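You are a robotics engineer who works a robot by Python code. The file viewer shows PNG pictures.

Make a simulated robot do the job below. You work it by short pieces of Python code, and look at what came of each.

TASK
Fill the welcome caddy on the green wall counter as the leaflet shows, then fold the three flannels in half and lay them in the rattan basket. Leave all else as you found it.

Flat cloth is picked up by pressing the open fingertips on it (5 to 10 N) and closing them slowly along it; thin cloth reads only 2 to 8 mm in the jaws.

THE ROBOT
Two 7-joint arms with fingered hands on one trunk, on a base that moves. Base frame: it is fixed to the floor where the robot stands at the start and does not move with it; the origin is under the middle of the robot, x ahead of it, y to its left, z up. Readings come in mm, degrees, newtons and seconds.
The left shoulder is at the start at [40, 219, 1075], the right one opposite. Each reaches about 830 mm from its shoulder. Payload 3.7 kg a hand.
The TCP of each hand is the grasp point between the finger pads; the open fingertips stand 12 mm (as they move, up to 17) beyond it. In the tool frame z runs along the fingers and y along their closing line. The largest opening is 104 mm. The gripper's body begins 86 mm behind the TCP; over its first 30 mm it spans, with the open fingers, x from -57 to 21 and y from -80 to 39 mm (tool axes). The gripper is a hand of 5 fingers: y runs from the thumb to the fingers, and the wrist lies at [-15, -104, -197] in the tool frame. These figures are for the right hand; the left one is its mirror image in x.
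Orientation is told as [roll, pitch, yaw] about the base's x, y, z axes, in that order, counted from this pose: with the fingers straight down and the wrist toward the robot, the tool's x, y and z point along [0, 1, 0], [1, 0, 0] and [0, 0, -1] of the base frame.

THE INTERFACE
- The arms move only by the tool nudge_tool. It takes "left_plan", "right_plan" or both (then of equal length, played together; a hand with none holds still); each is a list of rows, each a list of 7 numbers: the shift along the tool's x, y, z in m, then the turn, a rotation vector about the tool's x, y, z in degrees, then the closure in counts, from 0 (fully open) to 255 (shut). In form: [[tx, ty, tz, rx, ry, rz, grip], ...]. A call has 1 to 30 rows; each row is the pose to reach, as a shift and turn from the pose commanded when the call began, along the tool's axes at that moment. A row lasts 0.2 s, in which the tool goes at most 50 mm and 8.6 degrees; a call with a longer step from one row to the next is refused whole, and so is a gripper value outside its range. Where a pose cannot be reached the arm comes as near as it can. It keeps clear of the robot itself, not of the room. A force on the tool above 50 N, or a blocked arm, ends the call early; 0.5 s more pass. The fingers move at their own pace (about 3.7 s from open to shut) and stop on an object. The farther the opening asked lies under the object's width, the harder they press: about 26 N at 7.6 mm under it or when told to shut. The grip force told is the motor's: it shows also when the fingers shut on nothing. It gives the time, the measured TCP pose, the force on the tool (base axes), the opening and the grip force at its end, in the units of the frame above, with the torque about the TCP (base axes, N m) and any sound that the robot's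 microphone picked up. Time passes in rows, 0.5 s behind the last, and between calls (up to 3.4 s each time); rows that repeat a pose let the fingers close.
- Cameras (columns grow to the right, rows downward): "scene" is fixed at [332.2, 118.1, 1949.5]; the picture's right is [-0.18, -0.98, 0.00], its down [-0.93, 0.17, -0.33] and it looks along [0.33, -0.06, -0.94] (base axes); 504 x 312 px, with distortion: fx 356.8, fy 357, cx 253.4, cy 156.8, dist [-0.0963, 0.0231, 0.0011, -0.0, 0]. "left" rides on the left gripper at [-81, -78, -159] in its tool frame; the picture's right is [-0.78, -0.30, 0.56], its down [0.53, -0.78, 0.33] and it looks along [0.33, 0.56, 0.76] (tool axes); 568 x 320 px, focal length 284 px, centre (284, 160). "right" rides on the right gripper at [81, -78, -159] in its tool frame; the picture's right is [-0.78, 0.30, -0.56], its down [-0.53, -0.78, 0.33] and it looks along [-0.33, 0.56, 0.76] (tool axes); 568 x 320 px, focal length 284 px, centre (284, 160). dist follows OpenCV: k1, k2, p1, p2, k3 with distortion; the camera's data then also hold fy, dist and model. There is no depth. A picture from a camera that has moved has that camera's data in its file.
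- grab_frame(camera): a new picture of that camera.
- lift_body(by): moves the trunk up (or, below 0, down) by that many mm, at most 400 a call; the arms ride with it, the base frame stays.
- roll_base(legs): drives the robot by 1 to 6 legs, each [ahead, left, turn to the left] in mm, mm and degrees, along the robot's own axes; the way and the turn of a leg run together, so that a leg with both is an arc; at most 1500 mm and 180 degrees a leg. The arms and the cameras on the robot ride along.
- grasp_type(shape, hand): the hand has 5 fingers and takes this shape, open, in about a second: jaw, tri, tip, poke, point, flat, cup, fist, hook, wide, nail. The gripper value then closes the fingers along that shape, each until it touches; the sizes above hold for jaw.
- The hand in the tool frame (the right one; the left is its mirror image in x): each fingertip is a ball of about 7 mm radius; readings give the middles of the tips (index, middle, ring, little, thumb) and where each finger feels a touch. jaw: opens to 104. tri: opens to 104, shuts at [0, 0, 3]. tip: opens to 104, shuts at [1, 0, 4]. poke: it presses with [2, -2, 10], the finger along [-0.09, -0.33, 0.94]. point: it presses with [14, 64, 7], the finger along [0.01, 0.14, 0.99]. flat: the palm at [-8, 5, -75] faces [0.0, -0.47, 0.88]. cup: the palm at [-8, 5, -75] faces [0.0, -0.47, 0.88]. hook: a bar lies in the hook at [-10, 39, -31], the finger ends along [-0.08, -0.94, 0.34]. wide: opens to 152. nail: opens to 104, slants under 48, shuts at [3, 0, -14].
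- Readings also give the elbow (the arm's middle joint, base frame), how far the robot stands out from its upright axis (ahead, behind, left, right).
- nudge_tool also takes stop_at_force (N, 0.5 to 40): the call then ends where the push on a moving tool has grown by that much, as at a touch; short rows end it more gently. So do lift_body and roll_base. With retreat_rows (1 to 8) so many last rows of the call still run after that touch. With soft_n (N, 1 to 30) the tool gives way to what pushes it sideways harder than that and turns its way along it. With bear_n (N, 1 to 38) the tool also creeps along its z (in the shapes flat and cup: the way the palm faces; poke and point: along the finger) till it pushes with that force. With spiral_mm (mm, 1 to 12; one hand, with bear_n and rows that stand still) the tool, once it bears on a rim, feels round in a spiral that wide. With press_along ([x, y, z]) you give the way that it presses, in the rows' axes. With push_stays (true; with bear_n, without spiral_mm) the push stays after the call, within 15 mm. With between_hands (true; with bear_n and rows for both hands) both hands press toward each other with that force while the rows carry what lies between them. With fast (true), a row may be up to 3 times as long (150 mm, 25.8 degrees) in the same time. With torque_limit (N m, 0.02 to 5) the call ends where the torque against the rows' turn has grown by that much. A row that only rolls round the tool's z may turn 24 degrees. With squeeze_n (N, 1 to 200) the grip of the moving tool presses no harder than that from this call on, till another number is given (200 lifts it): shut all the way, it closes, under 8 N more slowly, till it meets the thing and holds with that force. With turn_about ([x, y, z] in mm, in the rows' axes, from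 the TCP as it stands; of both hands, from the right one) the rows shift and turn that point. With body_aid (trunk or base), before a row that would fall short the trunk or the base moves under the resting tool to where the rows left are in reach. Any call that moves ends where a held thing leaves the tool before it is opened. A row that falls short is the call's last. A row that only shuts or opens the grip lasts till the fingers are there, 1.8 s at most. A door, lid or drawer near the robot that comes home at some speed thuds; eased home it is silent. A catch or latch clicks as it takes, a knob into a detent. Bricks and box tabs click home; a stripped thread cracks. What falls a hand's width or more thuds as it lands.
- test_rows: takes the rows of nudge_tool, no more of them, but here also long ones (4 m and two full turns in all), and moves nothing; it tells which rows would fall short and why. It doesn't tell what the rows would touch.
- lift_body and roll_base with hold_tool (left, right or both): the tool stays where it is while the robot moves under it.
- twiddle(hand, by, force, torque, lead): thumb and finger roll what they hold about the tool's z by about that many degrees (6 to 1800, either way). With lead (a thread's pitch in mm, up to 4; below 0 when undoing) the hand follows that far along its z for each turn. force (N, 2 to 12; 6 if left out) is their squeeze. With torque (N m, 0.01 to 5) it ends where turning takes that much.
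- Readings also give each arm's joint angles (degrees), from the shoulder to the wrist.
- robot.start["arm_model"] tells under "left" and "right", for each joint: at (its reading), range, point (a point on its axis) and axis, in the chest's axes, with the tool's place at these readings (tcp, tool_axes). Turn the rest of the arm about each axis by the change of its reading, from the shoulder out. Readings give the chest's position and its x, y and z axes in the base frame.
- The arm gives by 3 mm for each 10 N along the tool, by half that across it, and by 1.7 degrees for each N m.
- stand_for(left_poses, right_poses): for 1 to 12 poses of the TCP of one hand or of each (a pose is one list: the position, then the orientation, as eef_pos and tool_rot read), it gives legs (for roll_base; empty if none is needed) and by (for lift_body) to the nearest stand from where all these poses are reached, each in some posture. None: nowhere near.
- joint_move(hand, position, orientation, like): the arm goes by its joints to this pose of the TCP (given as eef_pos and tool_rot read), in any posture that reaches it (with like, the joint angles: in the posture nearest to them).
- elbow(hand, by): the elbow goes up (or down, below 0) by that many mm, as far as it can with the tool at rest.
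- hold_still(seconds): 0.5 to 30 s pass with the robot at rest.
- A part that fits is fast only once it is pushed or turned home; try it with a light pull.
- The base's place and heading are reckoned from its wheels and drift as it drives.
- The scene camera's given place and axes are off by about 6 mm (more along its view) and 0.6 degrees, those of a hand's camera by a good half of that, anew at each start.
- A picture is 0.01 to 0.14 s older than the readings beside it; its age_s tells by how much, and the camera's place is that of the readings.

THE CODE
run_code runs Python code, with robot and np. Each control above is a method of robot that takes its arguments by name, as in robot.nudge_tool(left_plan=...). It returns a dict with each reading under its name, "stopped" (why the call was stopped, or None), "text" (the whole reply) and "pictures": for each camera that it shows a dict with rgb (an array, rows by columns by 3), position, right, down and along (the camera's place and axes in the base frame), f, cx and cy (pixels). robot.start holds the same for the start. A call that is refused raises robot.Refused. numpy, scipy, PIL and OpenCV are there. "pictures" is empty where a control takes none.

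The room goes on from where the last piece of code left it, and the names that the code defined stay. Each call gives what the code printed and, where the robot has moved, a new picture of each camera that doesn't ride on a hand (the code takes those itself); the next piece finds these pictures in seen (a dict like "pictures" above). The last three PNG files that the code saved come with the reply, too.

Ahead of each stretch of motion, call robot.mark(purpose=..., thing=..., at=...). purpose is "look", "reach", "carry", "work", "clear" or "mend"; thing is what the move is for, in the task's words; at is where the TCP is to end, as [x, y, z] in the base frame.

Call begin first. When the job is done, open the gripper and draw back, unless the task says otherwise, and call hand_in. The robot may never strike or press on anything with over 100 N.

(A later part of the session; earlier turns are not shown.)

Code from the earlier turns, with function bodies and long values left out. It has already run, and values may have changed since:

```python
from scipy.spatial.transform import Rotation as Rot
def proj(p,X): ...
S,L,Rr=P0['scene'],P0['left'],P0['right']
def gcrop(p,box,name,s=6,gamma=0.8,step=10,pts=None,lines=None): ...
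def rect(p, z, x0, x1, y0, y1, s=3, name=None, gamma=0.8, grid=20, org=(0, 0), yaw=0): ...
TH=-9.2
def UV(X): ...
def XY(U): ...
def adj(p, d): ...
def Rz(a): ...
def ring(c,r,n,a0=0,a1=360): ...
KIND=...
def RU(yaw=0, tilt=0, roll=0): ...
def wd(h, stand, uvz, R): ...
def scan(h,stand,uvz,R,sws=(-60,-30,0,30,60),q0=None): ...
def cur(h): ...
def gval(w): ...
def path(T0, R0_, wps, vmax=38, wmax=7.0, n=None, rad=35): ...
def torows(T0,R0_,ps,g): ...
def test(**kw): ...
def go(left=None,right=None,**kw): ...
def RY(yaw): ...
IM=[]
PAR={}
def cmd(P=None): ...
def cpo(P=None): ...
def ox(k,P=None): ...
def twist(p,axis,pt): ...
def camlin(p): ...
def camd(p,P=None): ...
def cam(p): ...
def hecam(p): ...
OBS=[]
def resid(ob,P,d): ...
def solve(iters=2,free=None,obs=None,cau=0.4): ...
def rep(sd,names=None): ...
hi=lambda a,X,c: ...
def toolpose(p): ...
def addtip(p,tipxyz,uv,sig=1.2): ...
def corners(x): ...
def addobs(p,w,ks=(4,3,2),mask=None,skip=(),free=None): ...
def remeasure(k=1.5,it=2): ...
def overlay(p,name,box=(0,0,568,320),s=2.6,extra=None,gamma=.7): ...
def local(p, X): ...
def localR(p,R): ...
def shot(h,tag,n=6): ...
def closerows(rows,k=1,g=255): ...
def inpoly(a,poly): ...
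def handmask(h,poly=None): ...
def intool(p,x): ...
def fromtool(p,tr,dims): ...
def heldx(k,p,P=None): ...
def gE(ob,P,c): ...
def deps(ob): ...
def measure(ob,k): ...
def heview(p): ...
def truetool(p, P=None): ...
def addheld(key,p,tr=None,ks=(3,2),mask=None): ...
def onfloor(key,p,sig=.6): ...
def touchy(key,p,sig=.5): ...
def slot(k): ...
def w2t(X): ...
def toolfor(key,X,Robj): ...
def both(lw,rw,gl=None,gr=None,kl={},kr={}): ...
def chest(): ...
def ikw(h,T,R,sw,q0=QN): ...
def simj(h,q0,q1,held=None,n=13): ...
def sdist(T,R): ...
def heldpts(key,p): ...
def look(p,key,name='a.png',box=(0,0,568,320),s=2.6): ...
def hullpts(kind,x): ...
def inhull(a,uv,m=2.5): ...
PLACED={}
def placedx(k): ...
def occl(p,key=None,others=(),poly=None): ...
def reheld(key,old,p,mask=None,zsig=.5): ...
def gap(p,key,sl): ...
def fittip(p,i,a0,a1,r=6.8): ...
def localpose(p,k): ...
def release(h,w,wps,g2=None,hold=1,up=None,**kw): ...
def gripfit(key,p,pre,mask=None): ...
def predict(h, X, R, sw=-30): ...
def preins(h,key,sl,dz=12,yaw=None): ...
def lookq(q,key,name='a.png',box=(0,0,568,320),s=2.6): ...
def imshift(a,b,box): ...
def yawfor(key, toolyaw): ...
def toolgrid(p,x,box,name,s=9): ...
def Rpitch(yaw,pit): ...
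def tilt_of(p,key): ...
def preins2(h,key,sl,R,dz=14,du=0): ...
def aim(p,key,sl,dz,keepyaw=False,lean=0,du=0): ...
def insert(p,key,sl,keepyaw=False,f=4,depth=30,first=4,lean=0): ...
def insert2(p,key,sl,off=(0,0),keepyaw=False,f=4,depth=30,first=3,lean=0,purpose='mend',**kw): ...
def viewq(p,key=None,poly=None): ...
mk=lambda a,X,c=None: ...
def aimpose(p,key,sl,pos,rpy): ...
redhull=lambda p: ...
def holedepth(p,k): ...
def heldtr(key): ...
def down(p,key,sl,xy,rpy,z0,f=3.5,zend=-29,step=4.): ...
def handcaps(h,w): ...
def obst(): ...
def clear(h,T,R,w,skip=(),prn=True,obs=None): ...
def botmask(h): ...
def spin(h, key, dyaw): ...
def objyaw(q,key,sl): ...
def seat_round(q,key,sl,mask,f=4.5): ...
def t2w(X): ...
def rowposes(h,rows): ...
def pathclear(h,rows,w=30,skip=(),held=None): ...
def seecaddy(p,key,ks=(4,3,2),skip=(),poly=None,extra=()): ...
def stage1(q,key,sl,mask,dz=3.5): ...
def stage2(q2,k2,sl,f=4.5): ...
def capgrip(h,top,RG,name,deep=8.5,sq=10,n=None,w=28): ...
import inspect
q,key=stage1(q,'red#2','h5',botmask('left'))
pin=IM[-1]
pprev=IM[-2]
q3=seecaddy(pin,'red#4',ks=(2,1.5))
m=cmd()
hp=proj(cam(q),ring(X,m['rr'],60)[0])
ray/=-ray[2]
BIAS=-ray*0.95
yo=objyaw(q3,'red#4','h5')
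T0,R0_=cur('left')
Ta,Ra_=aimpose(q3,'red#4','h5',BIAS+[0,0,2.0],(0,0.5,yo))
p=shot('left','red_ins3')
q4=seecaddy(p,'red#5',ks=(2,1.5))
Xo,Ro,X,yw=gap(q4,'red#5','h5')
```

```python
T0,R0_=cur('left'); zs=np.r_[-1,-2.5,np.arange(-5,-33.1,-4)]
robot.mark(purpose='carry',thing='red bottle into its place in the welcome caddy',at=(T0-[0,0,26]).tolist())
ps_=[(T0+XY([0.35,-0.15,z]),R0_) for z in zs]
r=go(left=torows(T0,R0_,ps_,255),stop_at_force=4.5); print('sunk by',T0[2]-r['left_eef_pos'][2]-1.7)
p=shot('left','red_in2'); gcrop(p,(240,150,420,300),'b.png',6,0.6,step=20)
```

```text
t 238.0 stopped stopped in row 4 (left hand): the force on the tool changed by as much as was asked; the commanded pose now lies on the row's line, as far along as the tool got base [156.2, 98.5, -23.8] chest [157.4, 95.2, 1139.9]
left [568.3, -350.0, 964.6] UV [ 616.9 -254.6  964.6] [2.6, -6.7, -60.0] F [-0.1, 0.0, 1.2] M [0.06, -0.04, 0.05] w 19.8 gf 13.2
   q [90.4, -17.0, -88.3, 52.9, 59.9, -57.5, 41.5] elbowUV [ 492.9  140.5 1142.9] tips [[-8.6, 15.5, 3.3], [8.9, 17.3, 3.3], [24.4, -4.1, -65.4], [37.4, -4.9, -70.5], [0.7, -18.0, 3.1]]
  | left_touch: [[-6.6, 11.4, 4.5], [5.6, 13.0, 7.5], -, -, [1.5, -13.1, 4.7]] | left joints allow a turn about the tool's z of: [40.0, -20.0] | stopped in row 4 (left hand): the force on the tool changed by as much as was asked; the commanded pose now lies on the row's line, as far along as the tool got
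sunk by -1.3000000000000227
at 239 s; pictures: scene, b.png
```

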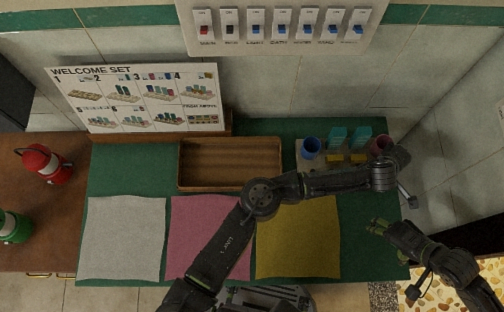

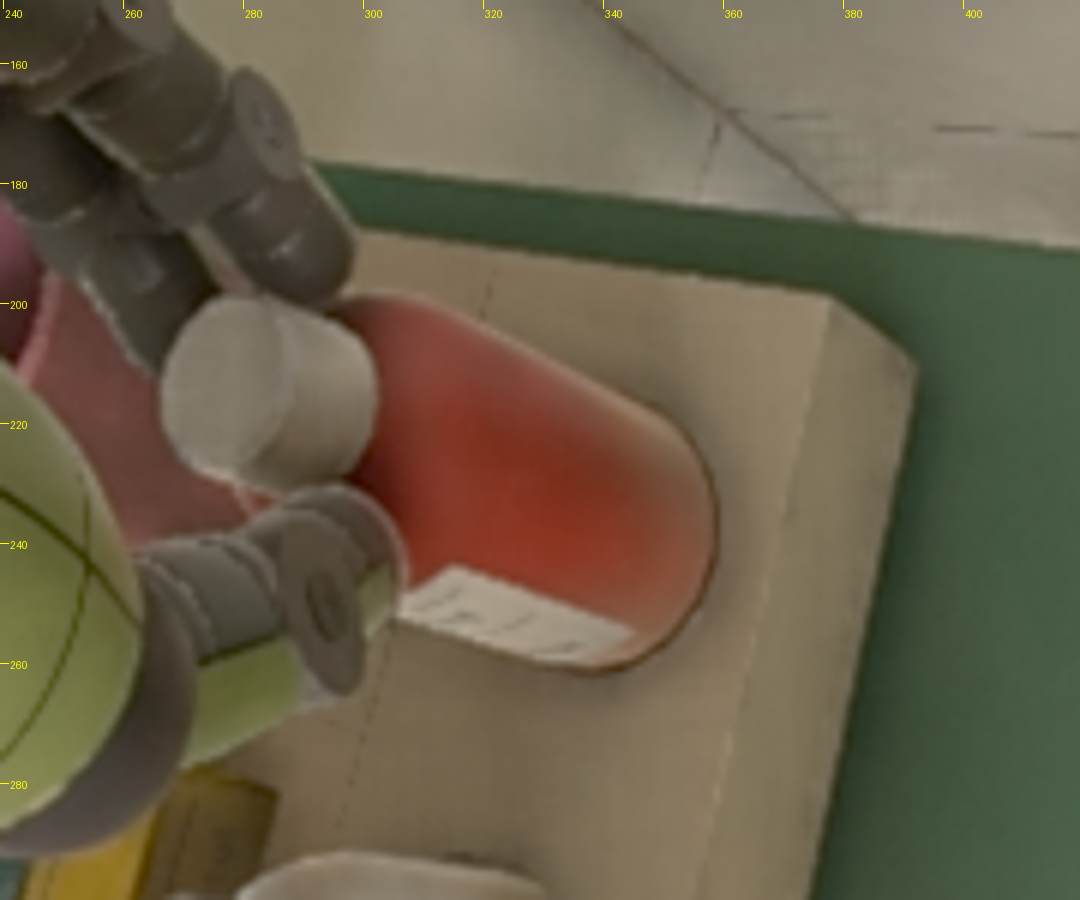

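```python
p5=IM[-1]
reheld('red#6','red#5',p5,mask=botmask('left'),zsig=1.0); q5=seecaddy(p5,'red#6',ks=(2,1.5)); remeasure(); _=gap(q5,'red#6','h5')
for k in '23456': print(k,np.round(PAR['h_red#'+k],2).tolist())
X,yw=slot('h5'); m=cmd()
hp=proj(cam(q5),ring(X,m['rr'],60)[0])
gcrop(p5,(255,175,375,275),'a.png',9,0.6)
gcrop(p5,(255,175,375,275),'b.png',9,0.6,pts=np.vstack([hp,heldpts('red#6',p5)]))
gcrop(p5,(0,0,568,320),'c.png',2.4,0.6,step=40)
print(PAR['dim_cup'],PAR['dim_teal'],UV(cpo()[:3]),cpo()[3])
r=robot.hold_still(seconds=0.5) if False else None
for im in IM[-5:]: print(im['tag'],im['st']['left_contact_force'],im['st']['left_ft_torque'],im['st']['left_touch'])
```

```text
caddy pts 18 med 0.06 shift [0.08, 0.12, -0.01] eps [-0.04, 0.07, 0.01, -0.0, -0.0, 0.0]
object bottom minus slot (caddy axes) [-1.41, 0.08, 2.12] roll,pitch,yaw [-0.29, 1.29, -11.62]
2 [-2.11, -6.47, 69.49, 0.43, -1.98, -0.0]
3 [-2.58, -6.45, 69.49, 0.75, -1.93, -0.0]
4 [-3.92, -7.6, 68.97, 1.57, -3.17, -0.0]
5 [-3.63, -7.97, 68.95, 1.89, -3.11, -0.0]
6 [-4.79, -8.02, 68.7, 1.83, -4.13, -0.0]
[26.1 28.8 83.4] [ 25.4  39.5 138.1] [ 675.2 -137.6  893.9] -9.149684569102876
red_ins [-0.2, -0.2, -0.6] [0.02, -0.04, 0.05] [[-5.9, 12.6, 4.7], [4.9, 14.0, 8.6], None, None, [1.2, -13.7, 4.7]]
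red_ins2 [-0.3, -0.2, -0.4] [0.05, -0.04, 0.05] [[-7.4, 13.7, 5.2], [5.0, 13.4, 9.1], None, None, [0.0, -13.0, 4.6]]
red_in [0.0, -0.2, 1.1] [0.06, -0.04, 0.05] [[-7.8, 12.9, 4.8], [5.1, 13.5, 9.4], None, None, [0.2, -13.0, 5.0]]
red_ins3 [-0.3, -0.3, -0.6] [0.04, -0.04, 0.04] [[-5.4, 13.4, 5.3], [5.1, 13.1, 7.3], None, None, [1.2, -13.0, 4.8]]
red_in2 [-0.1, 0.0, 1.2] [0.06, -0.04, 0.05] [[-6.6, 11.4, 4.5], [5.6, 13.0, 7.5], None, None, [1.5, -13.1, 4.7]]
at 239 s; pictures: a.png, b.png, c.png
```

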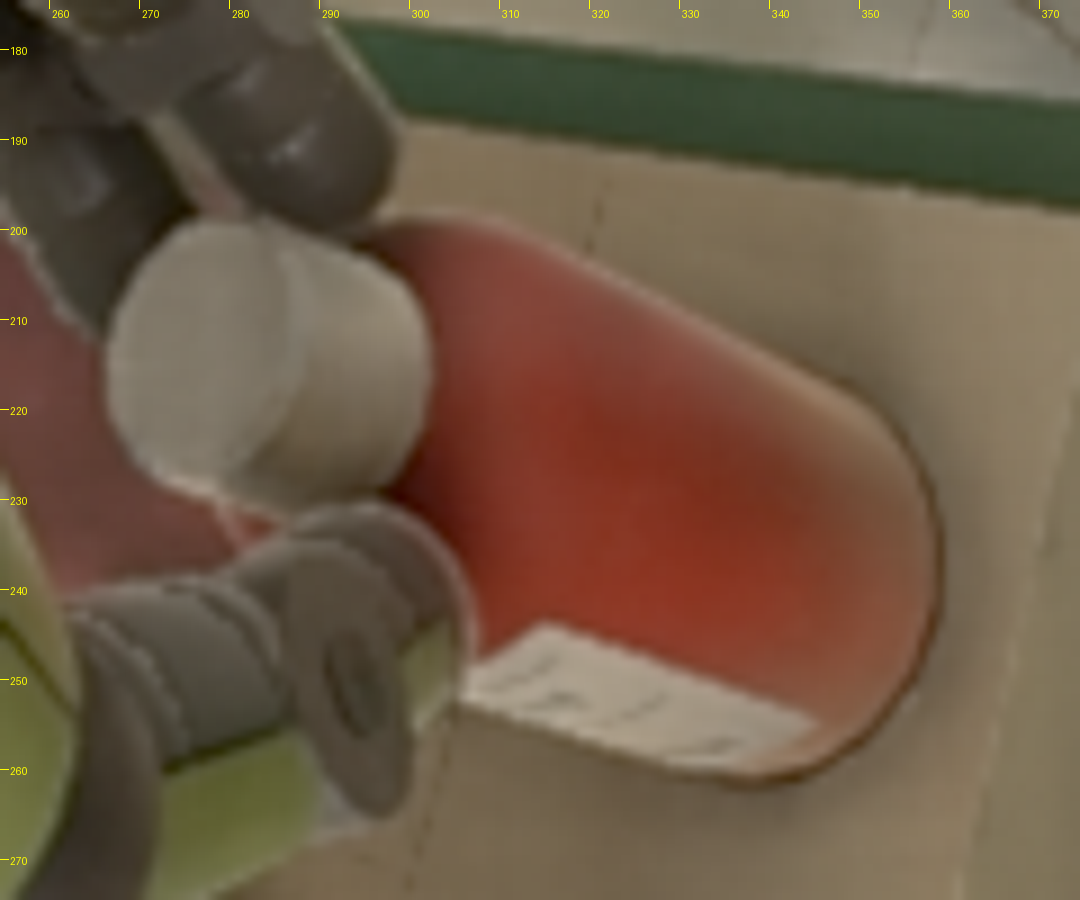

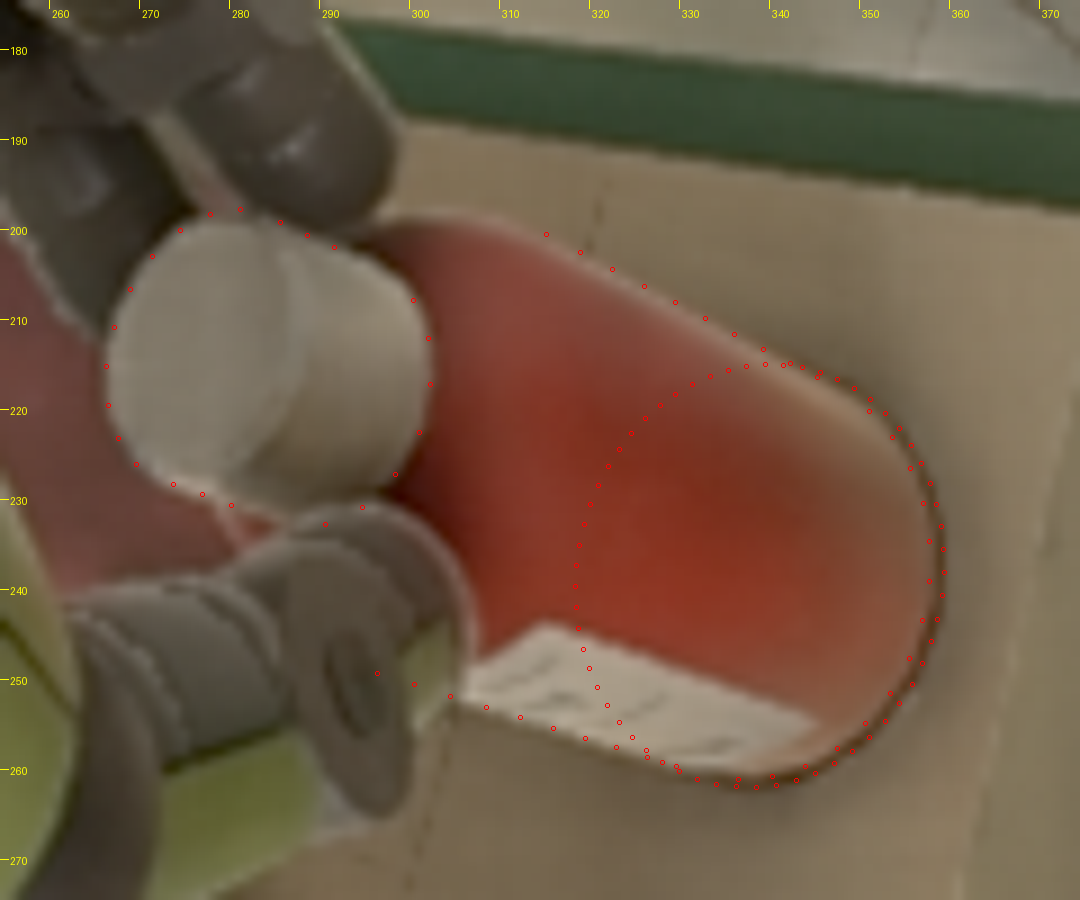

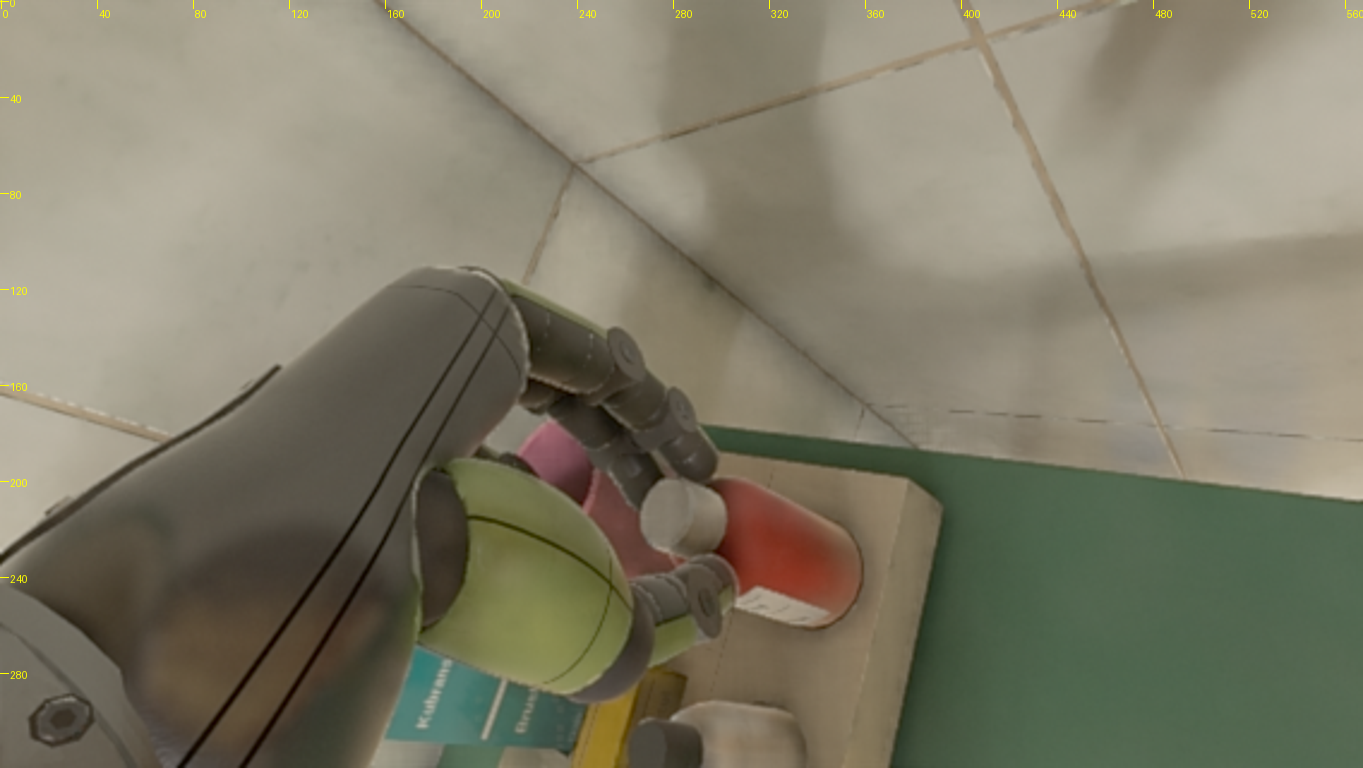

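```python
X,yw=slot('h5')
tiles=[]
from PIL import Image, ImageDraw
for im in IM:
    try: c=cam(im) if 'lin' in im else hecam(im)
    except Exception as e: 
        continue
    a=proj(c,X[None])[0]; d=np.linalg.norm(c['position']-X)
    print(im['tag'],np.round(a).tolist(),round(d),end=' | ')
    if 30<a[0]<538 and 30<a[1]<290 and d<420:
        w=int(32*284/d*1.2); t=Image.fromarray((255*(im['rgb']/255.)**.65).astype('uint8')).crop((int(a[0])-w,int(a[1])-w,int(a[0])+w,int(a[1])+w)).resize((260,260),Image.BICUBIC); ImageDraw.Draw(t).text((3,3),im['tag'],fill=(255,255,0)); tiles.append(t)
n=len(tiles); W=6; o=Image.new('RGB',(260*W,260*((n+W-1)//W)))
for i,t in enumerate(tiles): o.paste(t,(260*(i%W),260*(i//W)))
o.save('a.png')
import glob; print(glob.glob('*.png'))
```

```text
tealR_pre [49.0, 63.0] 357 | tealR_grip [47.0, 33.0] 318 | tealR_drv [-61.0, 155.0] 349 | left_drv [533.0, 87.0] 439 | tealL_pre [-1144.0, 62.0] 710 | tealR_ins [245.0, 372.0] 334 | tealR_in [261.0, 379.0] 306 | tealL_grip [-818.0, 127.0] 685 | pink_pre [384.0, 233.0] 409 | tealL_ins [631.0, 289.0] 295 | tealL_in [647.0, 286.0] 263 | blue_pre [-1135.0, 535.0] 805 | pink_grip [418.0, 228.0] 376 | pink_ins [193.0, 333.0] 251 | pink_in [211.0, 344.0] 217 | blue_grip [-782.0, 476.0] 786 | blue_ins [763.0, 114.0] 279 | soapR_pre [284.0, 145.0] 320 | soapR_grip [308.0, 124.0] 296 | soapR_ins [309.0, 341.0] 254 | soapR_in [315.0, 338.0] 247 | soapR_in2 [320.0, 336.0] 245 | soapR_in3 [337.0, 344.0] 240 | soapR_in4 [351.0, 340.0] 226 | soapL_pre [-632.0, 410.0] 695 | white_pre0 [431.0, 297.0] 447 | soapL_grip [-485.0, 413.0] 681 | soapL_ins [612.0, 196.0] 205 | soapL_ins2 [624.0, 188.0] 193 | soapL_in [627.0, 160.0] 169 | amber_pre [4629.0, 3081.0] 304 | amber_grip [-8594.0, -5901.0] 280 | amber_ins [635.0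, 102.0] 300 | amber_ins2 [649.0, 86.0] 291 | amber_in [663.0, 56.0] 271 | white_pre [431.0, 297.0] 447 | white_grip [452.0, 298.0] 430 | white_ins [278.0, 269.0] 292 | white_ins2 [277.0, 267.0] 288 | white_in [295.0, 265.0] 267 | purple_pre [275.0, 479.0] 289 | purple_grip [305.0, 504.0] 266 | purple_ins [330.0, 243.0] 336 | purple_ins2 [331.0, 242.0] 332 | purple_in [348.0, 237.0] 313 | green_pre [357.0, 390.0] 343 | green_grip [387.0, 398.0] 321 | green_ins [364.0, 268.0] 371 | green_ins2 [358.0, 269.0] 372 | green_in [377.0, 267.0] 354 | red_pre [978.0, -619.0] 725 | red_grip [816.0, -520.0] 728 | red_ins [341.0, 242.0] 262 | red_ins2 [336.0, 238.0] 256 | red_in [336.0, 238.0] 252 | red_ins3 [338.0, 238.0] 252 | red_in2 [338.0, 238.0] 252 | ['a.png', 'c.png', 'scene.png', 'left.png', 'b.png', 'right.png']
at 239 s; pictures: a.png
```

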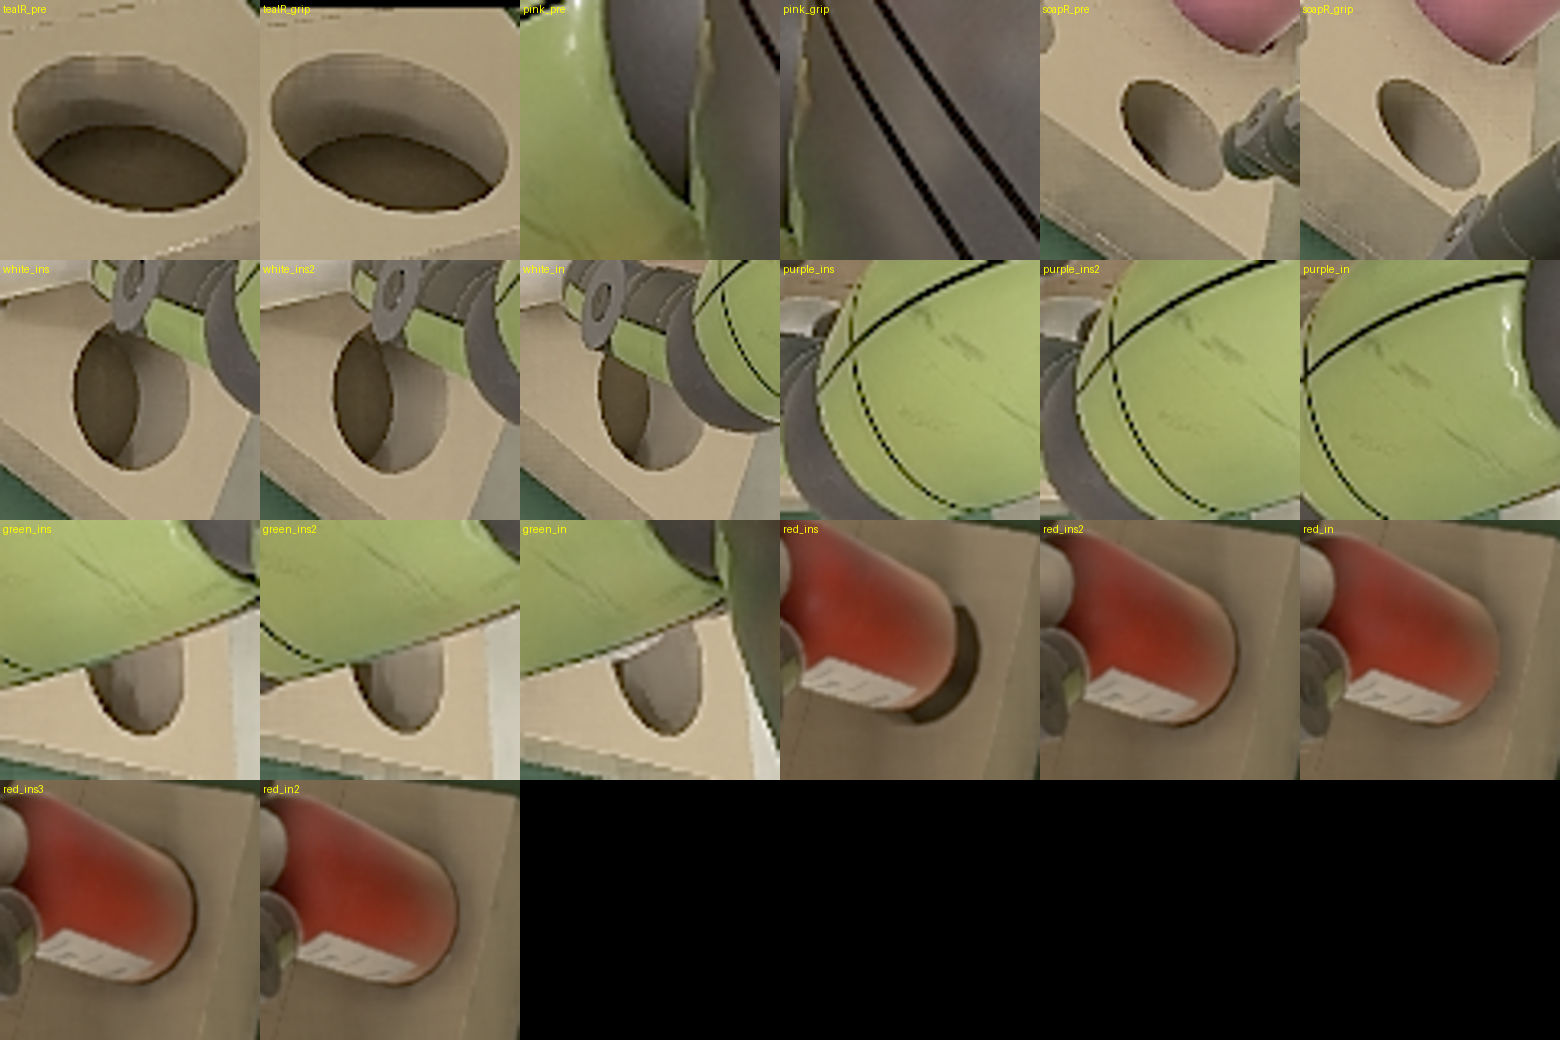

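```python
yo=objyaw(q5,'red#6','h5')
T0,R0_=cur('left')
Tu,Ru=aimpose(q5,'red#6','h5',[0.3,0.1,7.5],(0,0.2,yo)); Ta,Ra_=aimpose(q5,'red#6','h5',[0.3,0.1,4.0],(0,0.2,yo))
print(UV(T0),UV(Tu),UV(Ta),Rot.from_matrix(R0_.T@Ra_).as_rotvec(degrees=True))
robot.mark(purpose='mend',thing='red bottle into its place in the welcome caddy',at=(Ta-[0,0,27]).tolist())
go(left=torows(T0,R0_,[(T0+[0,0,3.5],R0_),(Tu,Ru),(Ta,Ra_)],255))
p=shot('left','red_ins4'); reheld('red#7','red#6',p,mask=botmask('left'),zsig=.3); q6=seecaddy(p,'red#7',ks=(2,1.5)); remeasure(); Xo,Ro,X,yw=gap(q6,'red#7','h5')
print(np.round(PAR['h_red#7'],2).tolist())
gcrop(p,(290,185,375,275),'a.png',12,0.6)
```

```text
[ 616.9 -254.6  964.6] [ 617.3 -254.7  970. ] [ 617.3 -254.7  966.5] [-0.7  0.9  0.1]
t 239.9 stopped None base [156.2, 98.5, -23.8] chest [157.5, 95.2, 1139.9]
left [569.0, -349.5, 965.8] UV [ 617.6 -254.   965.8] [3.1, -7.6, -60.1] F [-0.2, -0.2, -0.4] M [0.04, -0.02, 0.05] w 19.8 gf 13.0
   q [90.5, -16.5, -88.7, 54.2, 58.6, -57.2, 42.7] elbowUV [ 494.5  143.  1142.9] tips [[-8.6, 15.5, 3.3], [8.9, 15.9, 4.0], [24.4, -4.1, -65.4], [37.4, -4.9, -70.5], [0.5, -18.5, 2.4]]
  | left_touch: [[-6.2, 12.2, 5.0], [4.4, 13.7, 9.1], -, -, [-0.7, -13.5, 5.2]] | left joints allow a turn about the tool's z of: [40.0, -20.0]
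caddy pts 24 med 0.07 shift [0.03, 0.14, -0.01] eps [0.01, 0.1, 0.02, -0.0, -0.0, 0.0]
object bottom minus slot (caddy axes) [0.01, -1.0, 3.01] roll,pitch,yaw [-1.1, -0.21, -11.69]
[-5.25, -7.6, 68.89, 1.03, -4.27, -0.0]
at 241 s; pictures: scene, a.png
```

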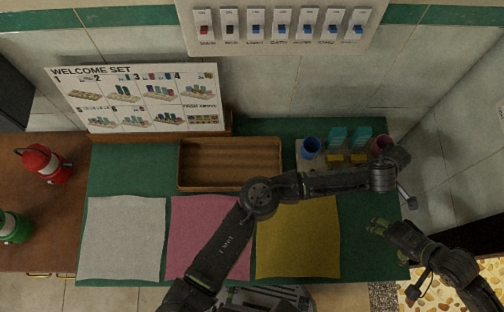

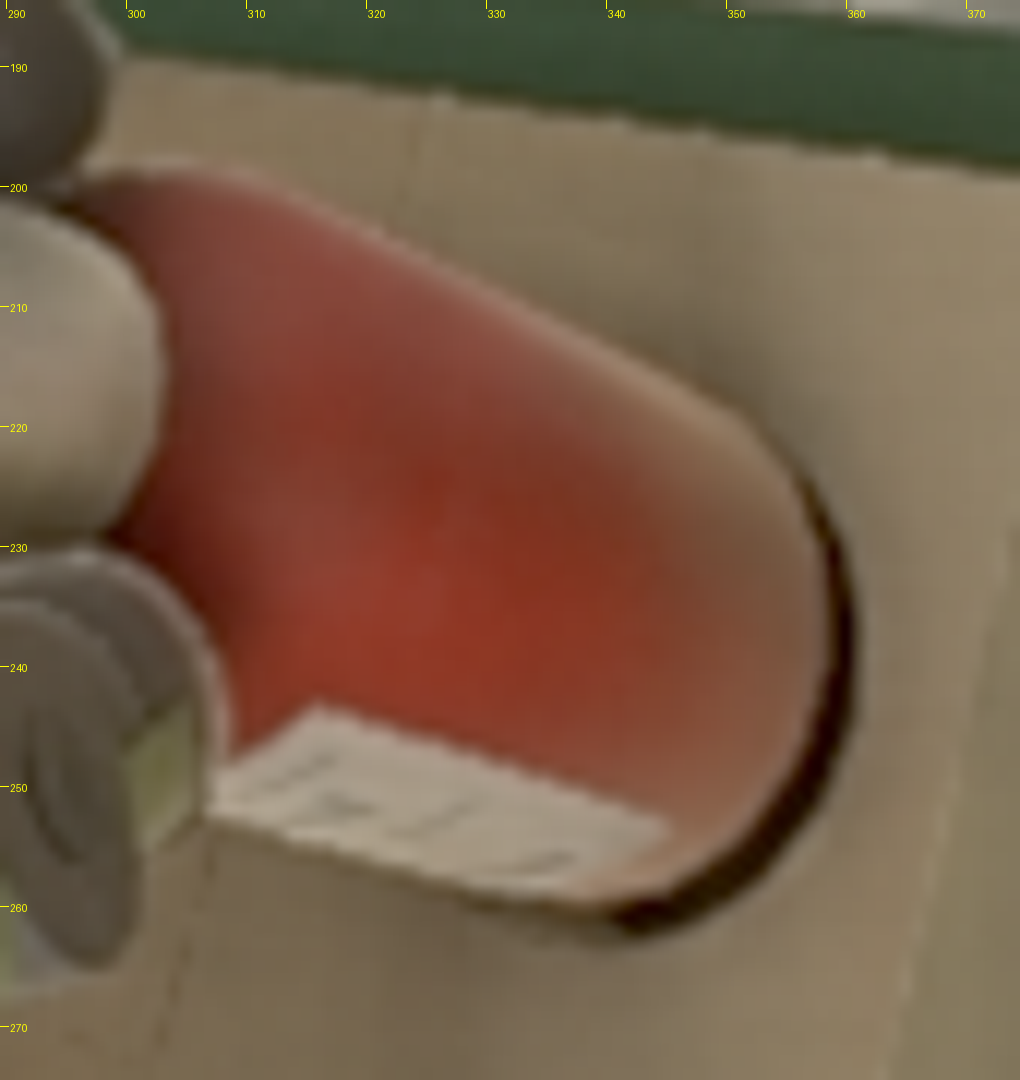

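```python
T0,R0_=cur('left')
Ta,Ra_=aimpose(q6,'red#7','h5',[0.15,0.15,3.2],(-0.6,-0.2,objyaw(q6,'red#7','h5')))
print(UV(T0),UV(Ta),Rot.from_matrix(R0_.T@Ra_).as_rotvec(degrees=True))
rows=torows(T0,R0_,[(Ta,Ra_)],255); print(rows)
```

```text
[ 617.6 -254.   965.8] [ 617.6 -253.5  966. ] [0.3 0.4 0.1]
[[0.00038, -0.00037, -0.00022, 0.318, 0.385, 0.06, 255]]
at 241 s; pictures: none, as the robot has not moved
```

```python
go(left=rows)
p=shot('left','red_ins5'); reheld('red#8','red#7',p,mask=botmask('left'),zsig=.3); q7=seecaddy(p,'red#8',ks=(2,1.5)); remeasure(); Xo,Ro,X,yw=gap(q7,'red#8','h5')
print(np.round(PAR['h_red#8'],2).tolist())
gcrop(p,(290,185,375,275),'a.png',12,0.6)
```

```text
t 243.2 stopped None base [156.2, 98.5, -23.8] chest [157.5, 95.2, 1139.9]
left [568.3, -349.9, 966.1] UV [ 616.9 -254.5  966.1] [3.4, -7.1, -60.1] F [-0.3, -0.2, -0.5] M [0.03, -0.04, 0.05] w 19.8 gf 12.7
   q [90.6, -17.1, -88.5, 53.3, 59.1, -57.7, 42.0] elbowUV [ 492.8  140.7 1144. ] tips [[-8.6, 15.5, 3.3], [8.9, 15.9, 4.0], [24.4, -4.1, -65.4], [37.4, -4.9, -70.5], [1.3, -18.1, 3.0]]
  | left_touch: [[-5.8, 12.5, 4.3], [4.8, 12.7, 8.7], -, -, [0.8, -13.0, 5.1]] | left joints allow a turn about the tool's z of: [40.0, -20.0]
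caddy pts 20 med 0.04 shift [0.11, 0.02, 0.01] eps [-0.04, 0.02, 0.04, -0.0, -0.01, 0.0]
object bottom minus slot (caddy axes) [-0.23, -0.0, 2.89] roll,pitch,yaw [-0.2, -0.03, -11.65]
[-4.72, -7.96, 68.87, 1.28, -4.03, -0.0]
at 244 s; pictures: scene, a.png
```

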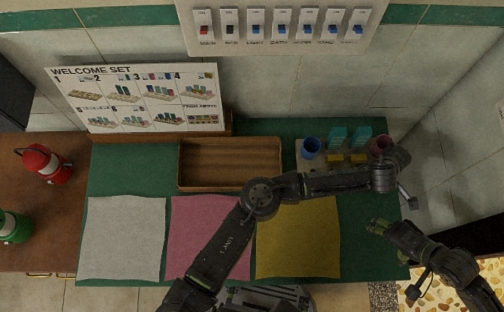

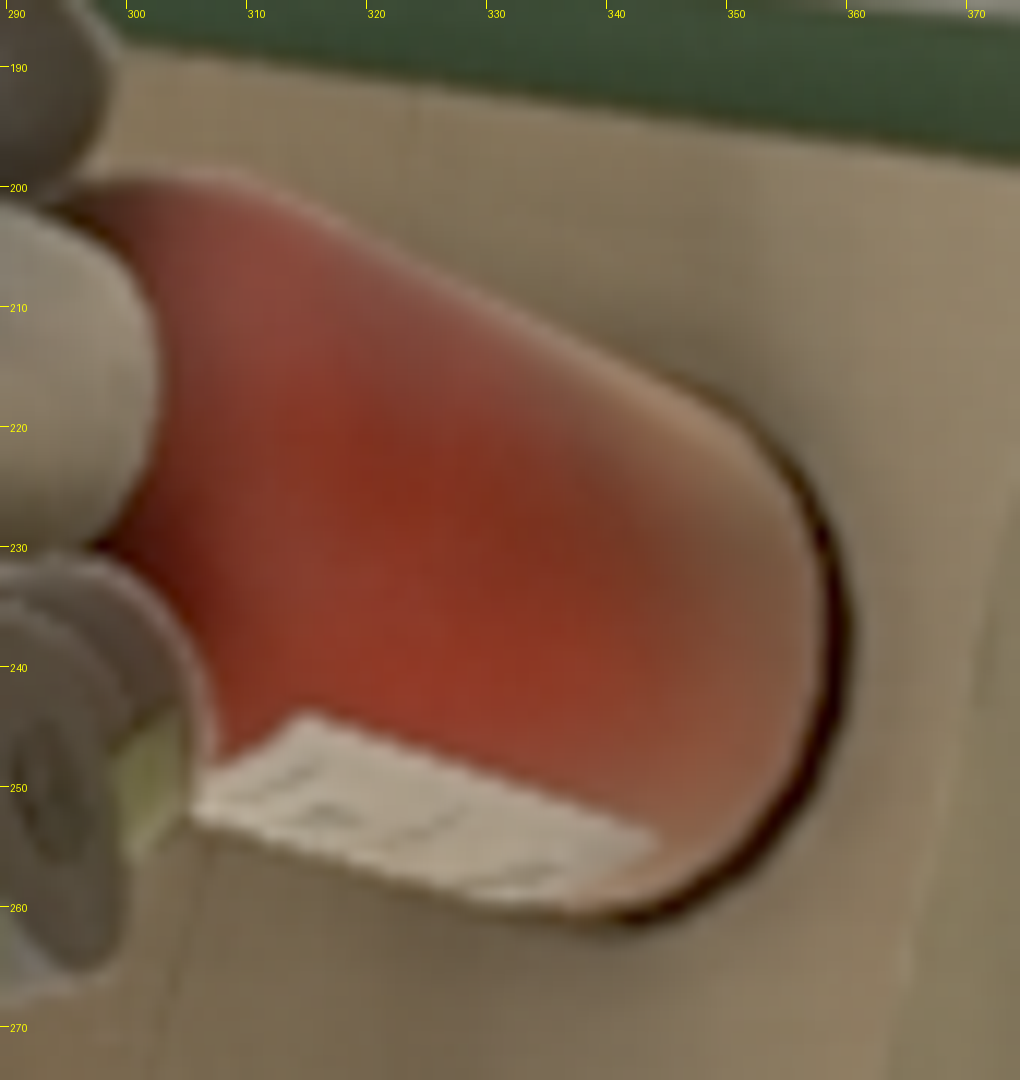

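```python
T0,R0_=cur('left'); zs=np.r_[0,-1,-2,-3.5,np.arange(-6,-34.1,-4)]
robot.mark(purpose='carry',thing='red bottle into its place in the welcome caddy',at=(T0-[0,0,26]).tolist())
ps_=[(T0+XY([0.4,0,z]),R0_) for z in zs]
r=go(left=torows(T0,R0_,ps_,255),stop_at_force=4.5); print('sunk by',T0[2]-r['left_eef_pos'][2]-1.5)
p=shot('left','red_in3'); gcrop(p,(240,150,420,300),'b.png',6,0.6,step=20)
```

```text
t 247.2 stopped stopped in row 12 (left hand): the force on the tool changed by as much as was asked; the commanded pose now lies on the row's line, as far along as the tool got base [156.2, 98.5, -23.8] chest [157.5, 95.1, 1139.9]
left [569.2, -350.1, 939.8] UV [ 617.9 -254.6  939.8] [3.8, -7.4, -60.1] F [-0.2, -0.3, 0.9] M [0.02, -0.05, 0.05] w 19.8 gf 12.9
   q [87.7, -17.1, -90.0, 53.4, 56.0, -55.9, 43.4] elbowUV [ 491.9  140.5 1129. ] tips [[-8.6, 15.5, 3.3], [8.9, 15.9, 4.0], [24.4, -4.1, -65.4], [37.4, -4.9, -70.5], [-0.1, -17.9, 3.6]]
  | left_touch: [[-6.1, 12.2, 5.3], [4.1, 12.7, 8.4], -, -, [0.8, -14.2, 4.6]] | left joints allow a turn about the tool's z of: [40.0, -20.0] | stopped in row 12 (left hand): the force on the tool changed by as much as was asked; the commanded pose now lies on the row's line, as far along as the tool got
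sunk by 24.800000000000068
at 248 s; pictures: scene, b.png
```

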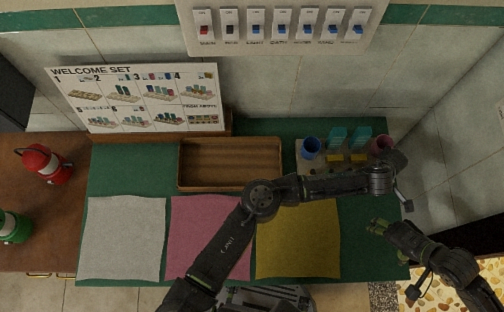

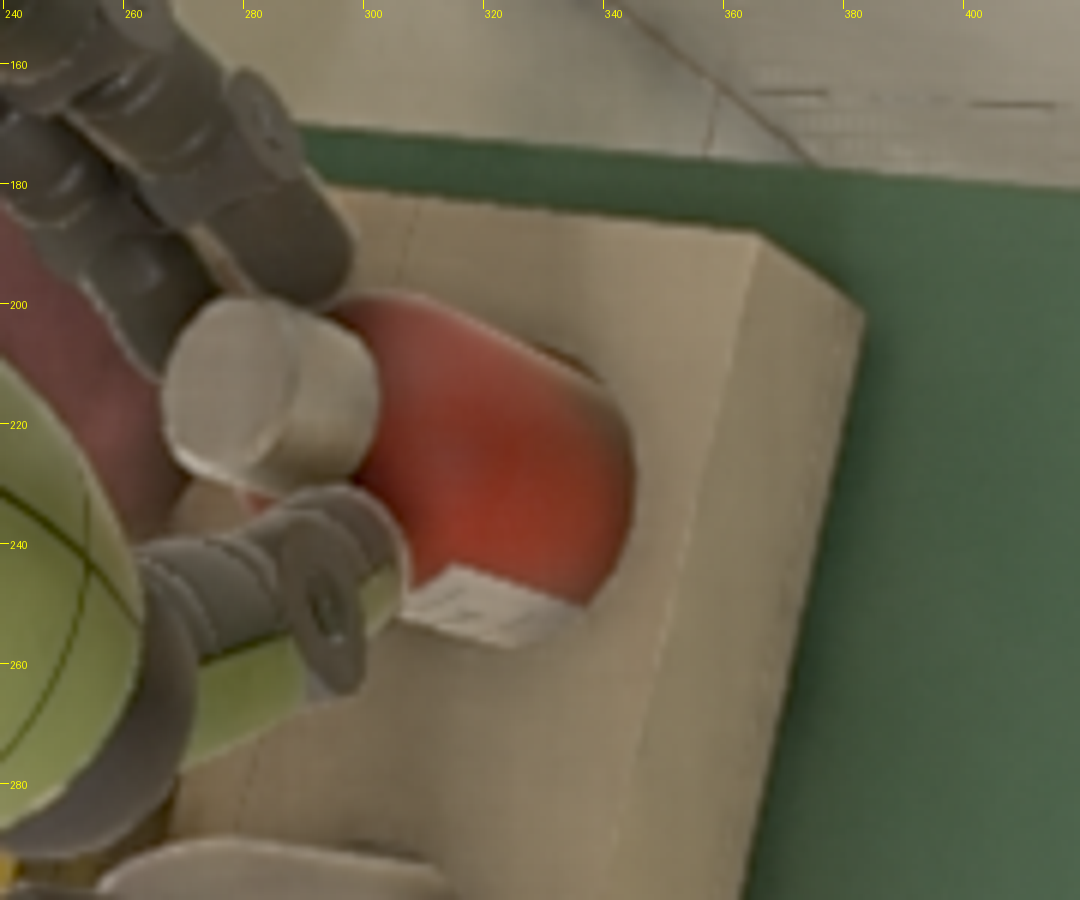

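```python
PLACED['red']='h5'
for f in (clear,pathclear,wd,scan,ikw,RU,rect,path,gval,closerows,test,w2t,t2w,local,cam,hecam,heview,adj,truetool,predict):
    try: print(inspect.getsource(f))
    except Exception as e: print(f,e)
seenw={}
for im in IM:
    for h in('left','right'):
        s=im['st']; 
        seenw[(h,s[h+'_shape'],round(s[h+'_grip_width']))]=s[h+'_fingertips']
for k in sorted(seenw): print(k,seenw[k])
```

```text
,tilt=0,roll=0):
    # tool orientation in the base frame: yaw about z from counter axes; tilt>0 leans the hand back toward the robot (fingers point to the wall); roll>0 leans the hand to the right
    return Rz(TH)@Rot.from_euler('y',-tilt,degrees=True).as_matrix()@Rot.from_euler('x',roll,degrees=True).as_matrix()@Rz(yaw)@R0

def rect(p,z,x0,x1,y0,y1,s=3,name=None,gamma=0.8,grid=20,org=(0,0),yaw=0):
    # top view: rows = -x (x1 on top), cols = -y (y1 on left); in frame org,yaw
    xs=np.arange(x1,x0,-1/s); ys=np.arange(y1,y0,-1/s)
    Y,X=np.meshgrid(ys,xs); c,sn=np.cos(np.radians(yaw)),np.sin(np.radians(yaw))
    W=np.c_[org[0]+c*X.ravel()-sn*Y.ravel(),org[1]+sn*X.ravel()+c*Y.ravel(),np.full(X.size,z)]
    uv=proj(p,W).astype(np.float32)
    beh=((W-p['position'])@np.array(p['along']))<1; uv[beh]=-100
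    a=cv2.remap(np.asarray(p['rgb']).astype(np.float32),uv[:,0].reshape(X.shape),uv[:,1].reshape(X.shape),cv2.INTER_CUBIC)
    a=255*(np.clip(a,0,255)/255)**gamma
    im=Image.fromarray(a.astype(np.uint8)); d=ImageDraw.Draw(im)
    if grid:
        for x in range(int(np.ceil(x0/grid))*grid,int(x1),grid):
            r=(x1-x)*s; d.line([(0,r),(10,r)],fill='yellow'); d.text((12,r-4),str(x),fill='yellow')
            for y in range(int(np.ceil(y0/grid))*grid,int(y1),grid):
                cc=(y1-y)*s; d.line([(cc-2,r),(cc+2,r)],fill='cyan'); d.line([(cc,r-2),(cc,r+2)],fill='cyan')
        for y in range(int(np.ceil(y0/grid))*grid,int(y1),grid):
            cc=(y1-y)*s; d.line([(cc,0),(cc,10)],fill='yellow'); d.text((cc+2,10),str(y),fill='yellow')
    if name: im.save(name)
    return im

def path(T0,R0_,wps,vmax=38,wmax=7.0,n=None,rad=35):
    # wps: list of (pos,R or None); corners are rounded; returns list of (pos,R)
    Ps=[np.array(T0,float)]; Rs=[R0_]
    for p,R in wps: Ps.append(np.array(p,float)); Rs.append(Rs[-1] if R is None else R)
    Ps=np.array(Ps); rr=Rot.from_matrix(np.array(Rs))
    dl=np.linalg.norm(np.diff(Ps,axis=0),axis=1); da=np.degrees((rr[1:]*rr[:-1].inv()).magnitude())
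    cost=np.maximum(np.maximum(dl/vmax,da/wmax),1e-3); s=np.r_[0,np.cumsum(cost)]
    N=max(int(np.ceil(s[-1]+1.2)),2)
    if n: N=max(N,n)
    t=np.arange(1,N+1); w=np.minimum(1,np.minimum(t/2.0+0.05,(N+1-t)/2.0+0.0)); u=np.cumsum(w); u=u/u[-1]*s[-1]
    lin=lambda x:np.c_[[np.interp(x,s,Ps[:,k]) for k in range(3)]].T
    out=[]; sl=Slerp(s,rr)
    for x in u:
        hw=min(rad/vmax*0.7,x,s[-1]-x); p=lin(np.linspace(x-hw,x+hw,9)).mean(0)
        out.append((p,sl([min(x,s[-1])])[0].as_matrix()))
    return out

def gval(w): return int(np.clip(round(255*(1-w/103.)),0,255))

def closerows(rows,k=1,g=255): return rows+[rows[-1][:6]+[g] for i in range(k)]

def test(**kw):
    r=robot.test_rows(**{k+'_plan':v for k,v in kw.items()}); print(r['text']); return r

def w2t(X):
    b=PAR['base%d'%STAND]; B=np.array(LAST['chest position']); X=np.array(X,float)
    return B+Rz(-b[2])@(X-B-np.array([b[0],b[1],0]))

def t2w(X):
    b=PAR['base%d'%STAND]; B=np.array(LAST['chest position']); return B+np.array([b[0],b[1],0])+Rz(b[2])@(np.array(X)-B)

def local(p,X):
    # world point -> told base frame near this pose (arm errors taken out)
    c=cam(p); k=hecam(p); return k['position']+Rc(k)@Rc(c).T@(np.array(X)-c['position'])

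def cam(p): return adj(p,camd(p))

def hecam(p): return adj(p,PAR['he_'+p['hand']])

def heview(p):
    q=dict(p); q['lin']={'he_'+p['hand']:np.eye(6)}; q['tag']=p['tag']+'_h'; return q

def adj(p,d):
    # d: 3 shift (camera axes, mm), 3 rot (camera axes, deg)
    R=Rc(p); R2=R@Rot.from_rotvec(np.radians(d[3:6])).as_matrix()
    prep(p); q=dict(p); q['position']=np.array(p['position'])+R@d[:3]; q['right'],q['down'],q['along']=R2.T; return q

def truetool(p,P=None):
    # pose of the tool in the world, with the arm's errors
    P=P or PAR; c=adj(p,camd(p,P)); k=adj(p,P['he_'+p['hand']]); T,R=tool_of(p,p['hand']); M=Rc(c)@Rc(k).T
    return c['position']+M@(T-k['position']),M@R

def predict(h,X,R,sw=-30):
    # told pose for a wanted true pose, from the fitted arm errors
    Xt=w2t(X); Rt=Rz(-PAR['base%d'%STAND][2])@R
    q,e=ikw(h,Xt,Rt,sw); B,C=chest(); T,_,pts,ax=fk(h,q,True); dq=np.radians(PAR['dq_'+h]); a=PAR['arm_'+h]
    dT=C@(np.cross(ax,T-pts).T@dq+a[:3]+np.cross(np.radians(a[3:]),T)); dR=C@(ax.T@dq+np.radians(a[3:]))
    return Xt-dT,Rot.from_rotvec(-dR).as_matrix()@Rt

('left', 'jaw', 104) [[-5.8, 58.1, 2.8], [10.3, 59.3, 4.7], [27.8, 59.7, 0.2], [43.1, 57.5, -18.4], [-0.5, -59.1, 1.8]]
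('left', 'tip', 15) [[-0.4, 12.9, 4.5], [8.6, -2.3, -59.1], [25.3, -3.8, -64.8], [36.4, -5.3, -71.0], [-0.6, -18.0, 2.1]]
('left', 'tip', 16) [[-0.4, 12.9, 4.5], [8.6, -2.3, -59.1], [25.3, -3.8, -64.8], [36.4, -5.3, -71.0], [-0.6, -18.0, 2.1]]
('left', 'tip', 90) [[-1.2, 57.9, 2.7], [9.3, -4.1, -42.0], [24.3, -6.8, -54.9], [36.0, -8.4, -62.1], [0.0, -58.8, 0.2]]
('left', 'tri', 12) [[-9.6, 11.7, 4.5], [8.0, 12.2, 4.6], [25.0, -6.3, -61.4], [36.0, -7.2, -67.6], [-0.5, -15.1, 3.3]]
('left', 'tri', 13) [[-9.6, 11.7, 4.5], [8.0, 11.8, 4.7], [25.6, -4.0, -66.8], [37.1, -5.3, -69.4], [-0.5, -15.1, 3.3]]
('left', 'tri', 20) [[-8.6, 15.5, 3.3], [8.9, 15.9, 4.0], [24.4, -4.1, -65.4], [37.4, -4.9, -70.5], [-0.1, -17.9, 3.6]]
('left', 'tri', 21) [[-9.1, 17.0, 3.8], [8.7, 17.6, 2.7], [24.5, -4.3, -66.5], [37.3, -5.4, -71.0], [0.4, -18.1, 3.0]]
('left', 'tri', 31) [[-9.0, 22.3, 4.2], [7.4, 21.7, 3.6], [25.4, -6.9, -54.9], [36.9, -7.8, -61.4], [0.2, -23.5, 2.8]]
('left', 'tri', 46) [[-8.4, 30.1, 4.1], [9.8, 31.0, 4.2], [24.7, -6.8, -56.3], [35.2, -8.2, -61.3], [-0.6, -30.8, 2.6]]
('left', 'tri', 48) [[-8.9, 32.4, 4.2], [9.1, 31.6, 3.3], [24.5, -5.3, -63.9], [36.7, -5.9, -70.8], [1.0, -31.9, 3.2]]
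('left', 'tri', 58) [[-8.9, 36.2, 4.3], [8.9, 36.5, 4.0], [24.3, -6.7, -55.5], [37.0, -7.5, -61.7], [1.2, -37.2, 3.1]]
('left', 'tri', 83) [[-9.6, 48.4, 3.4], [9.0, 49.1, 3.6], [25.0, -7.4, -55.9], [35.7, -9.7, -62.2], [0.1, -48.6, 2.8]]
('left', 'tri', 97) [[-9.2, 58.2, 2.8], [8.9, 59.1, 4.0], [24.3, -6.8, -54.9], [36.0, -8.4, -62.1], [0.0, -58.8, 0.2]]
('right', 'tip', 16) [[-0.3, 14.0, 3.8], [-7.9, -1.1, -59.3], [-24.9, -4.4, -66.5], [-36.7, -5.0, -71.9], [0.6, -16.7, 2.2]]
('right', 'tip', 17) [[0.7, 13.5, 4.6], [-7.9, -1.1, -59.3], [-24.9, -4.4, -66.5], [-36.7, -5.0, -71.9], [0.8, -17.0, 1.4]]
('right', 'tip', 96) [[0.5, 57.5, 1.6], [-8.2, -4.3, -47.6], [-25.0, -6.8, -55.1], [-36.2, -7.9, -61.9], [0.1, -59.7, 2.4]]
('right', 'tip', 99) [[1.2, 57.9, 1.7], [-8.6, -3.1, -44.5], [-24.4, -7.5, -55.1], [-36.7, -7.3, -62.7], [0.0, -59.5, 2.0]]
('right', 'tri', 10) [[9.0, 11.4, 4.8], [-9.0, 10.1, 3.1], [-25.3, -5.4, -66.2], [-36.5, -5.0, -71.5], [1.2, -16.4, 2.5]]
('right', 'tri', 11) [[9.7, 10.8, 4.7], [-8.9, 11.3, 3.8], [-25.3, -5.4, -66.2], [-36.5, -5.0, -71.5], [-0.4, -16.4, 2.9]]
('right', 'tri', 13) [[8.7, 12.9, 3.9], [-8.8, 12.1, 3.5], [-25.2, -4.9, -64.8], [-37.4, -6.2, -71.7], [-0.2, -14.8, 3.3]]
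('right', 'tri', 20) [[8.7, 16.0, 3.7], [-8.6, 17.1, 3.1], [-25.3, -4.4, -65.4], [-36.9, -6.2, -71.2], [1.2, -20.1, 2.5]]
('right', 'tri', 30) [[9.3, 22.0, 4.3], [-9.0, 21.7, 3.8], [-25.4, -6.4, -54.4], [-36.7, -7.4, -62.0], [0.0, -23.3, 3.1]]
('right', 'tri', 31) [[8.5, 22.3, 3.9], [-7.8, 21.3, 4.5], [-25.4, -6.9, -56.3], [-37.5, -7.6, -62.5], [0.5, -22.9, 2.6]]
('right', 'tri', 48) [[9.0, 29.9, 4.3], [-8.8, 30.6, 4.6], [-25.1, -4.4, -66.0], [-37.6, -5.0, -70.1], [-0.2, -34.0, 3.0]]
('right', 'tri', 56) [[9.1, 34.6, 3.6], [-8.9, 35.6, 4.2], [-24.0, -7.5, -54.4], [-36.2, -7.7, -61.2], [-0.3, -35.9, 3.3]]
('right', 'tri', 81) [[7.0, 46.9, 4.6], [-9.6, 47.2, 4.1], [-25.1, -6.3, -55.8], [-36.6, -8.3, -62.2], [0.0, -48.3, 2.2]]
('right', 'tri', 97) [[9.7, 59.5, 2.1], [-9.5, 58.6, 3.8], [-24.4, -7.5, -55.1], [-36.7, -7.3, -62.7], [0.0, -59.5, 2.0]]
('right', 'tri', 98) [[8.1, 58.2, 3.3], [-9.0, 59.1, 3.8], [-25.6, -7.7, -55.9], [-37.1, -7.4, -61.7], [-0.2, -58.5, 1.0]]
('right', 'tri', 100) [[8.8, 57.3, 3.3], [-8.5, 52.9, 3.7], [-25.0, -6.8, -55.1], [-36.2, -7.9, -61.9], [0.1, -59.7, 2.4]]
at 248 s; pictures: none, as the robot has not moved
```

```python
print(PAR['zc'],PAR['base1'])
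rect(cam(S),float(np.ravel(PAR['zc'])[0])+2,290,800,-130,720,1.8,'a.png',0.65,50,(0,0),TH)
rect(cam(S),918,560,800,40,450,3.5,'b.png',0.65,20,(0,0),TH)
```

```text
[862.9] [2.9 2.1 0.1]
at 248 s; pictures: a.png, b.png
```

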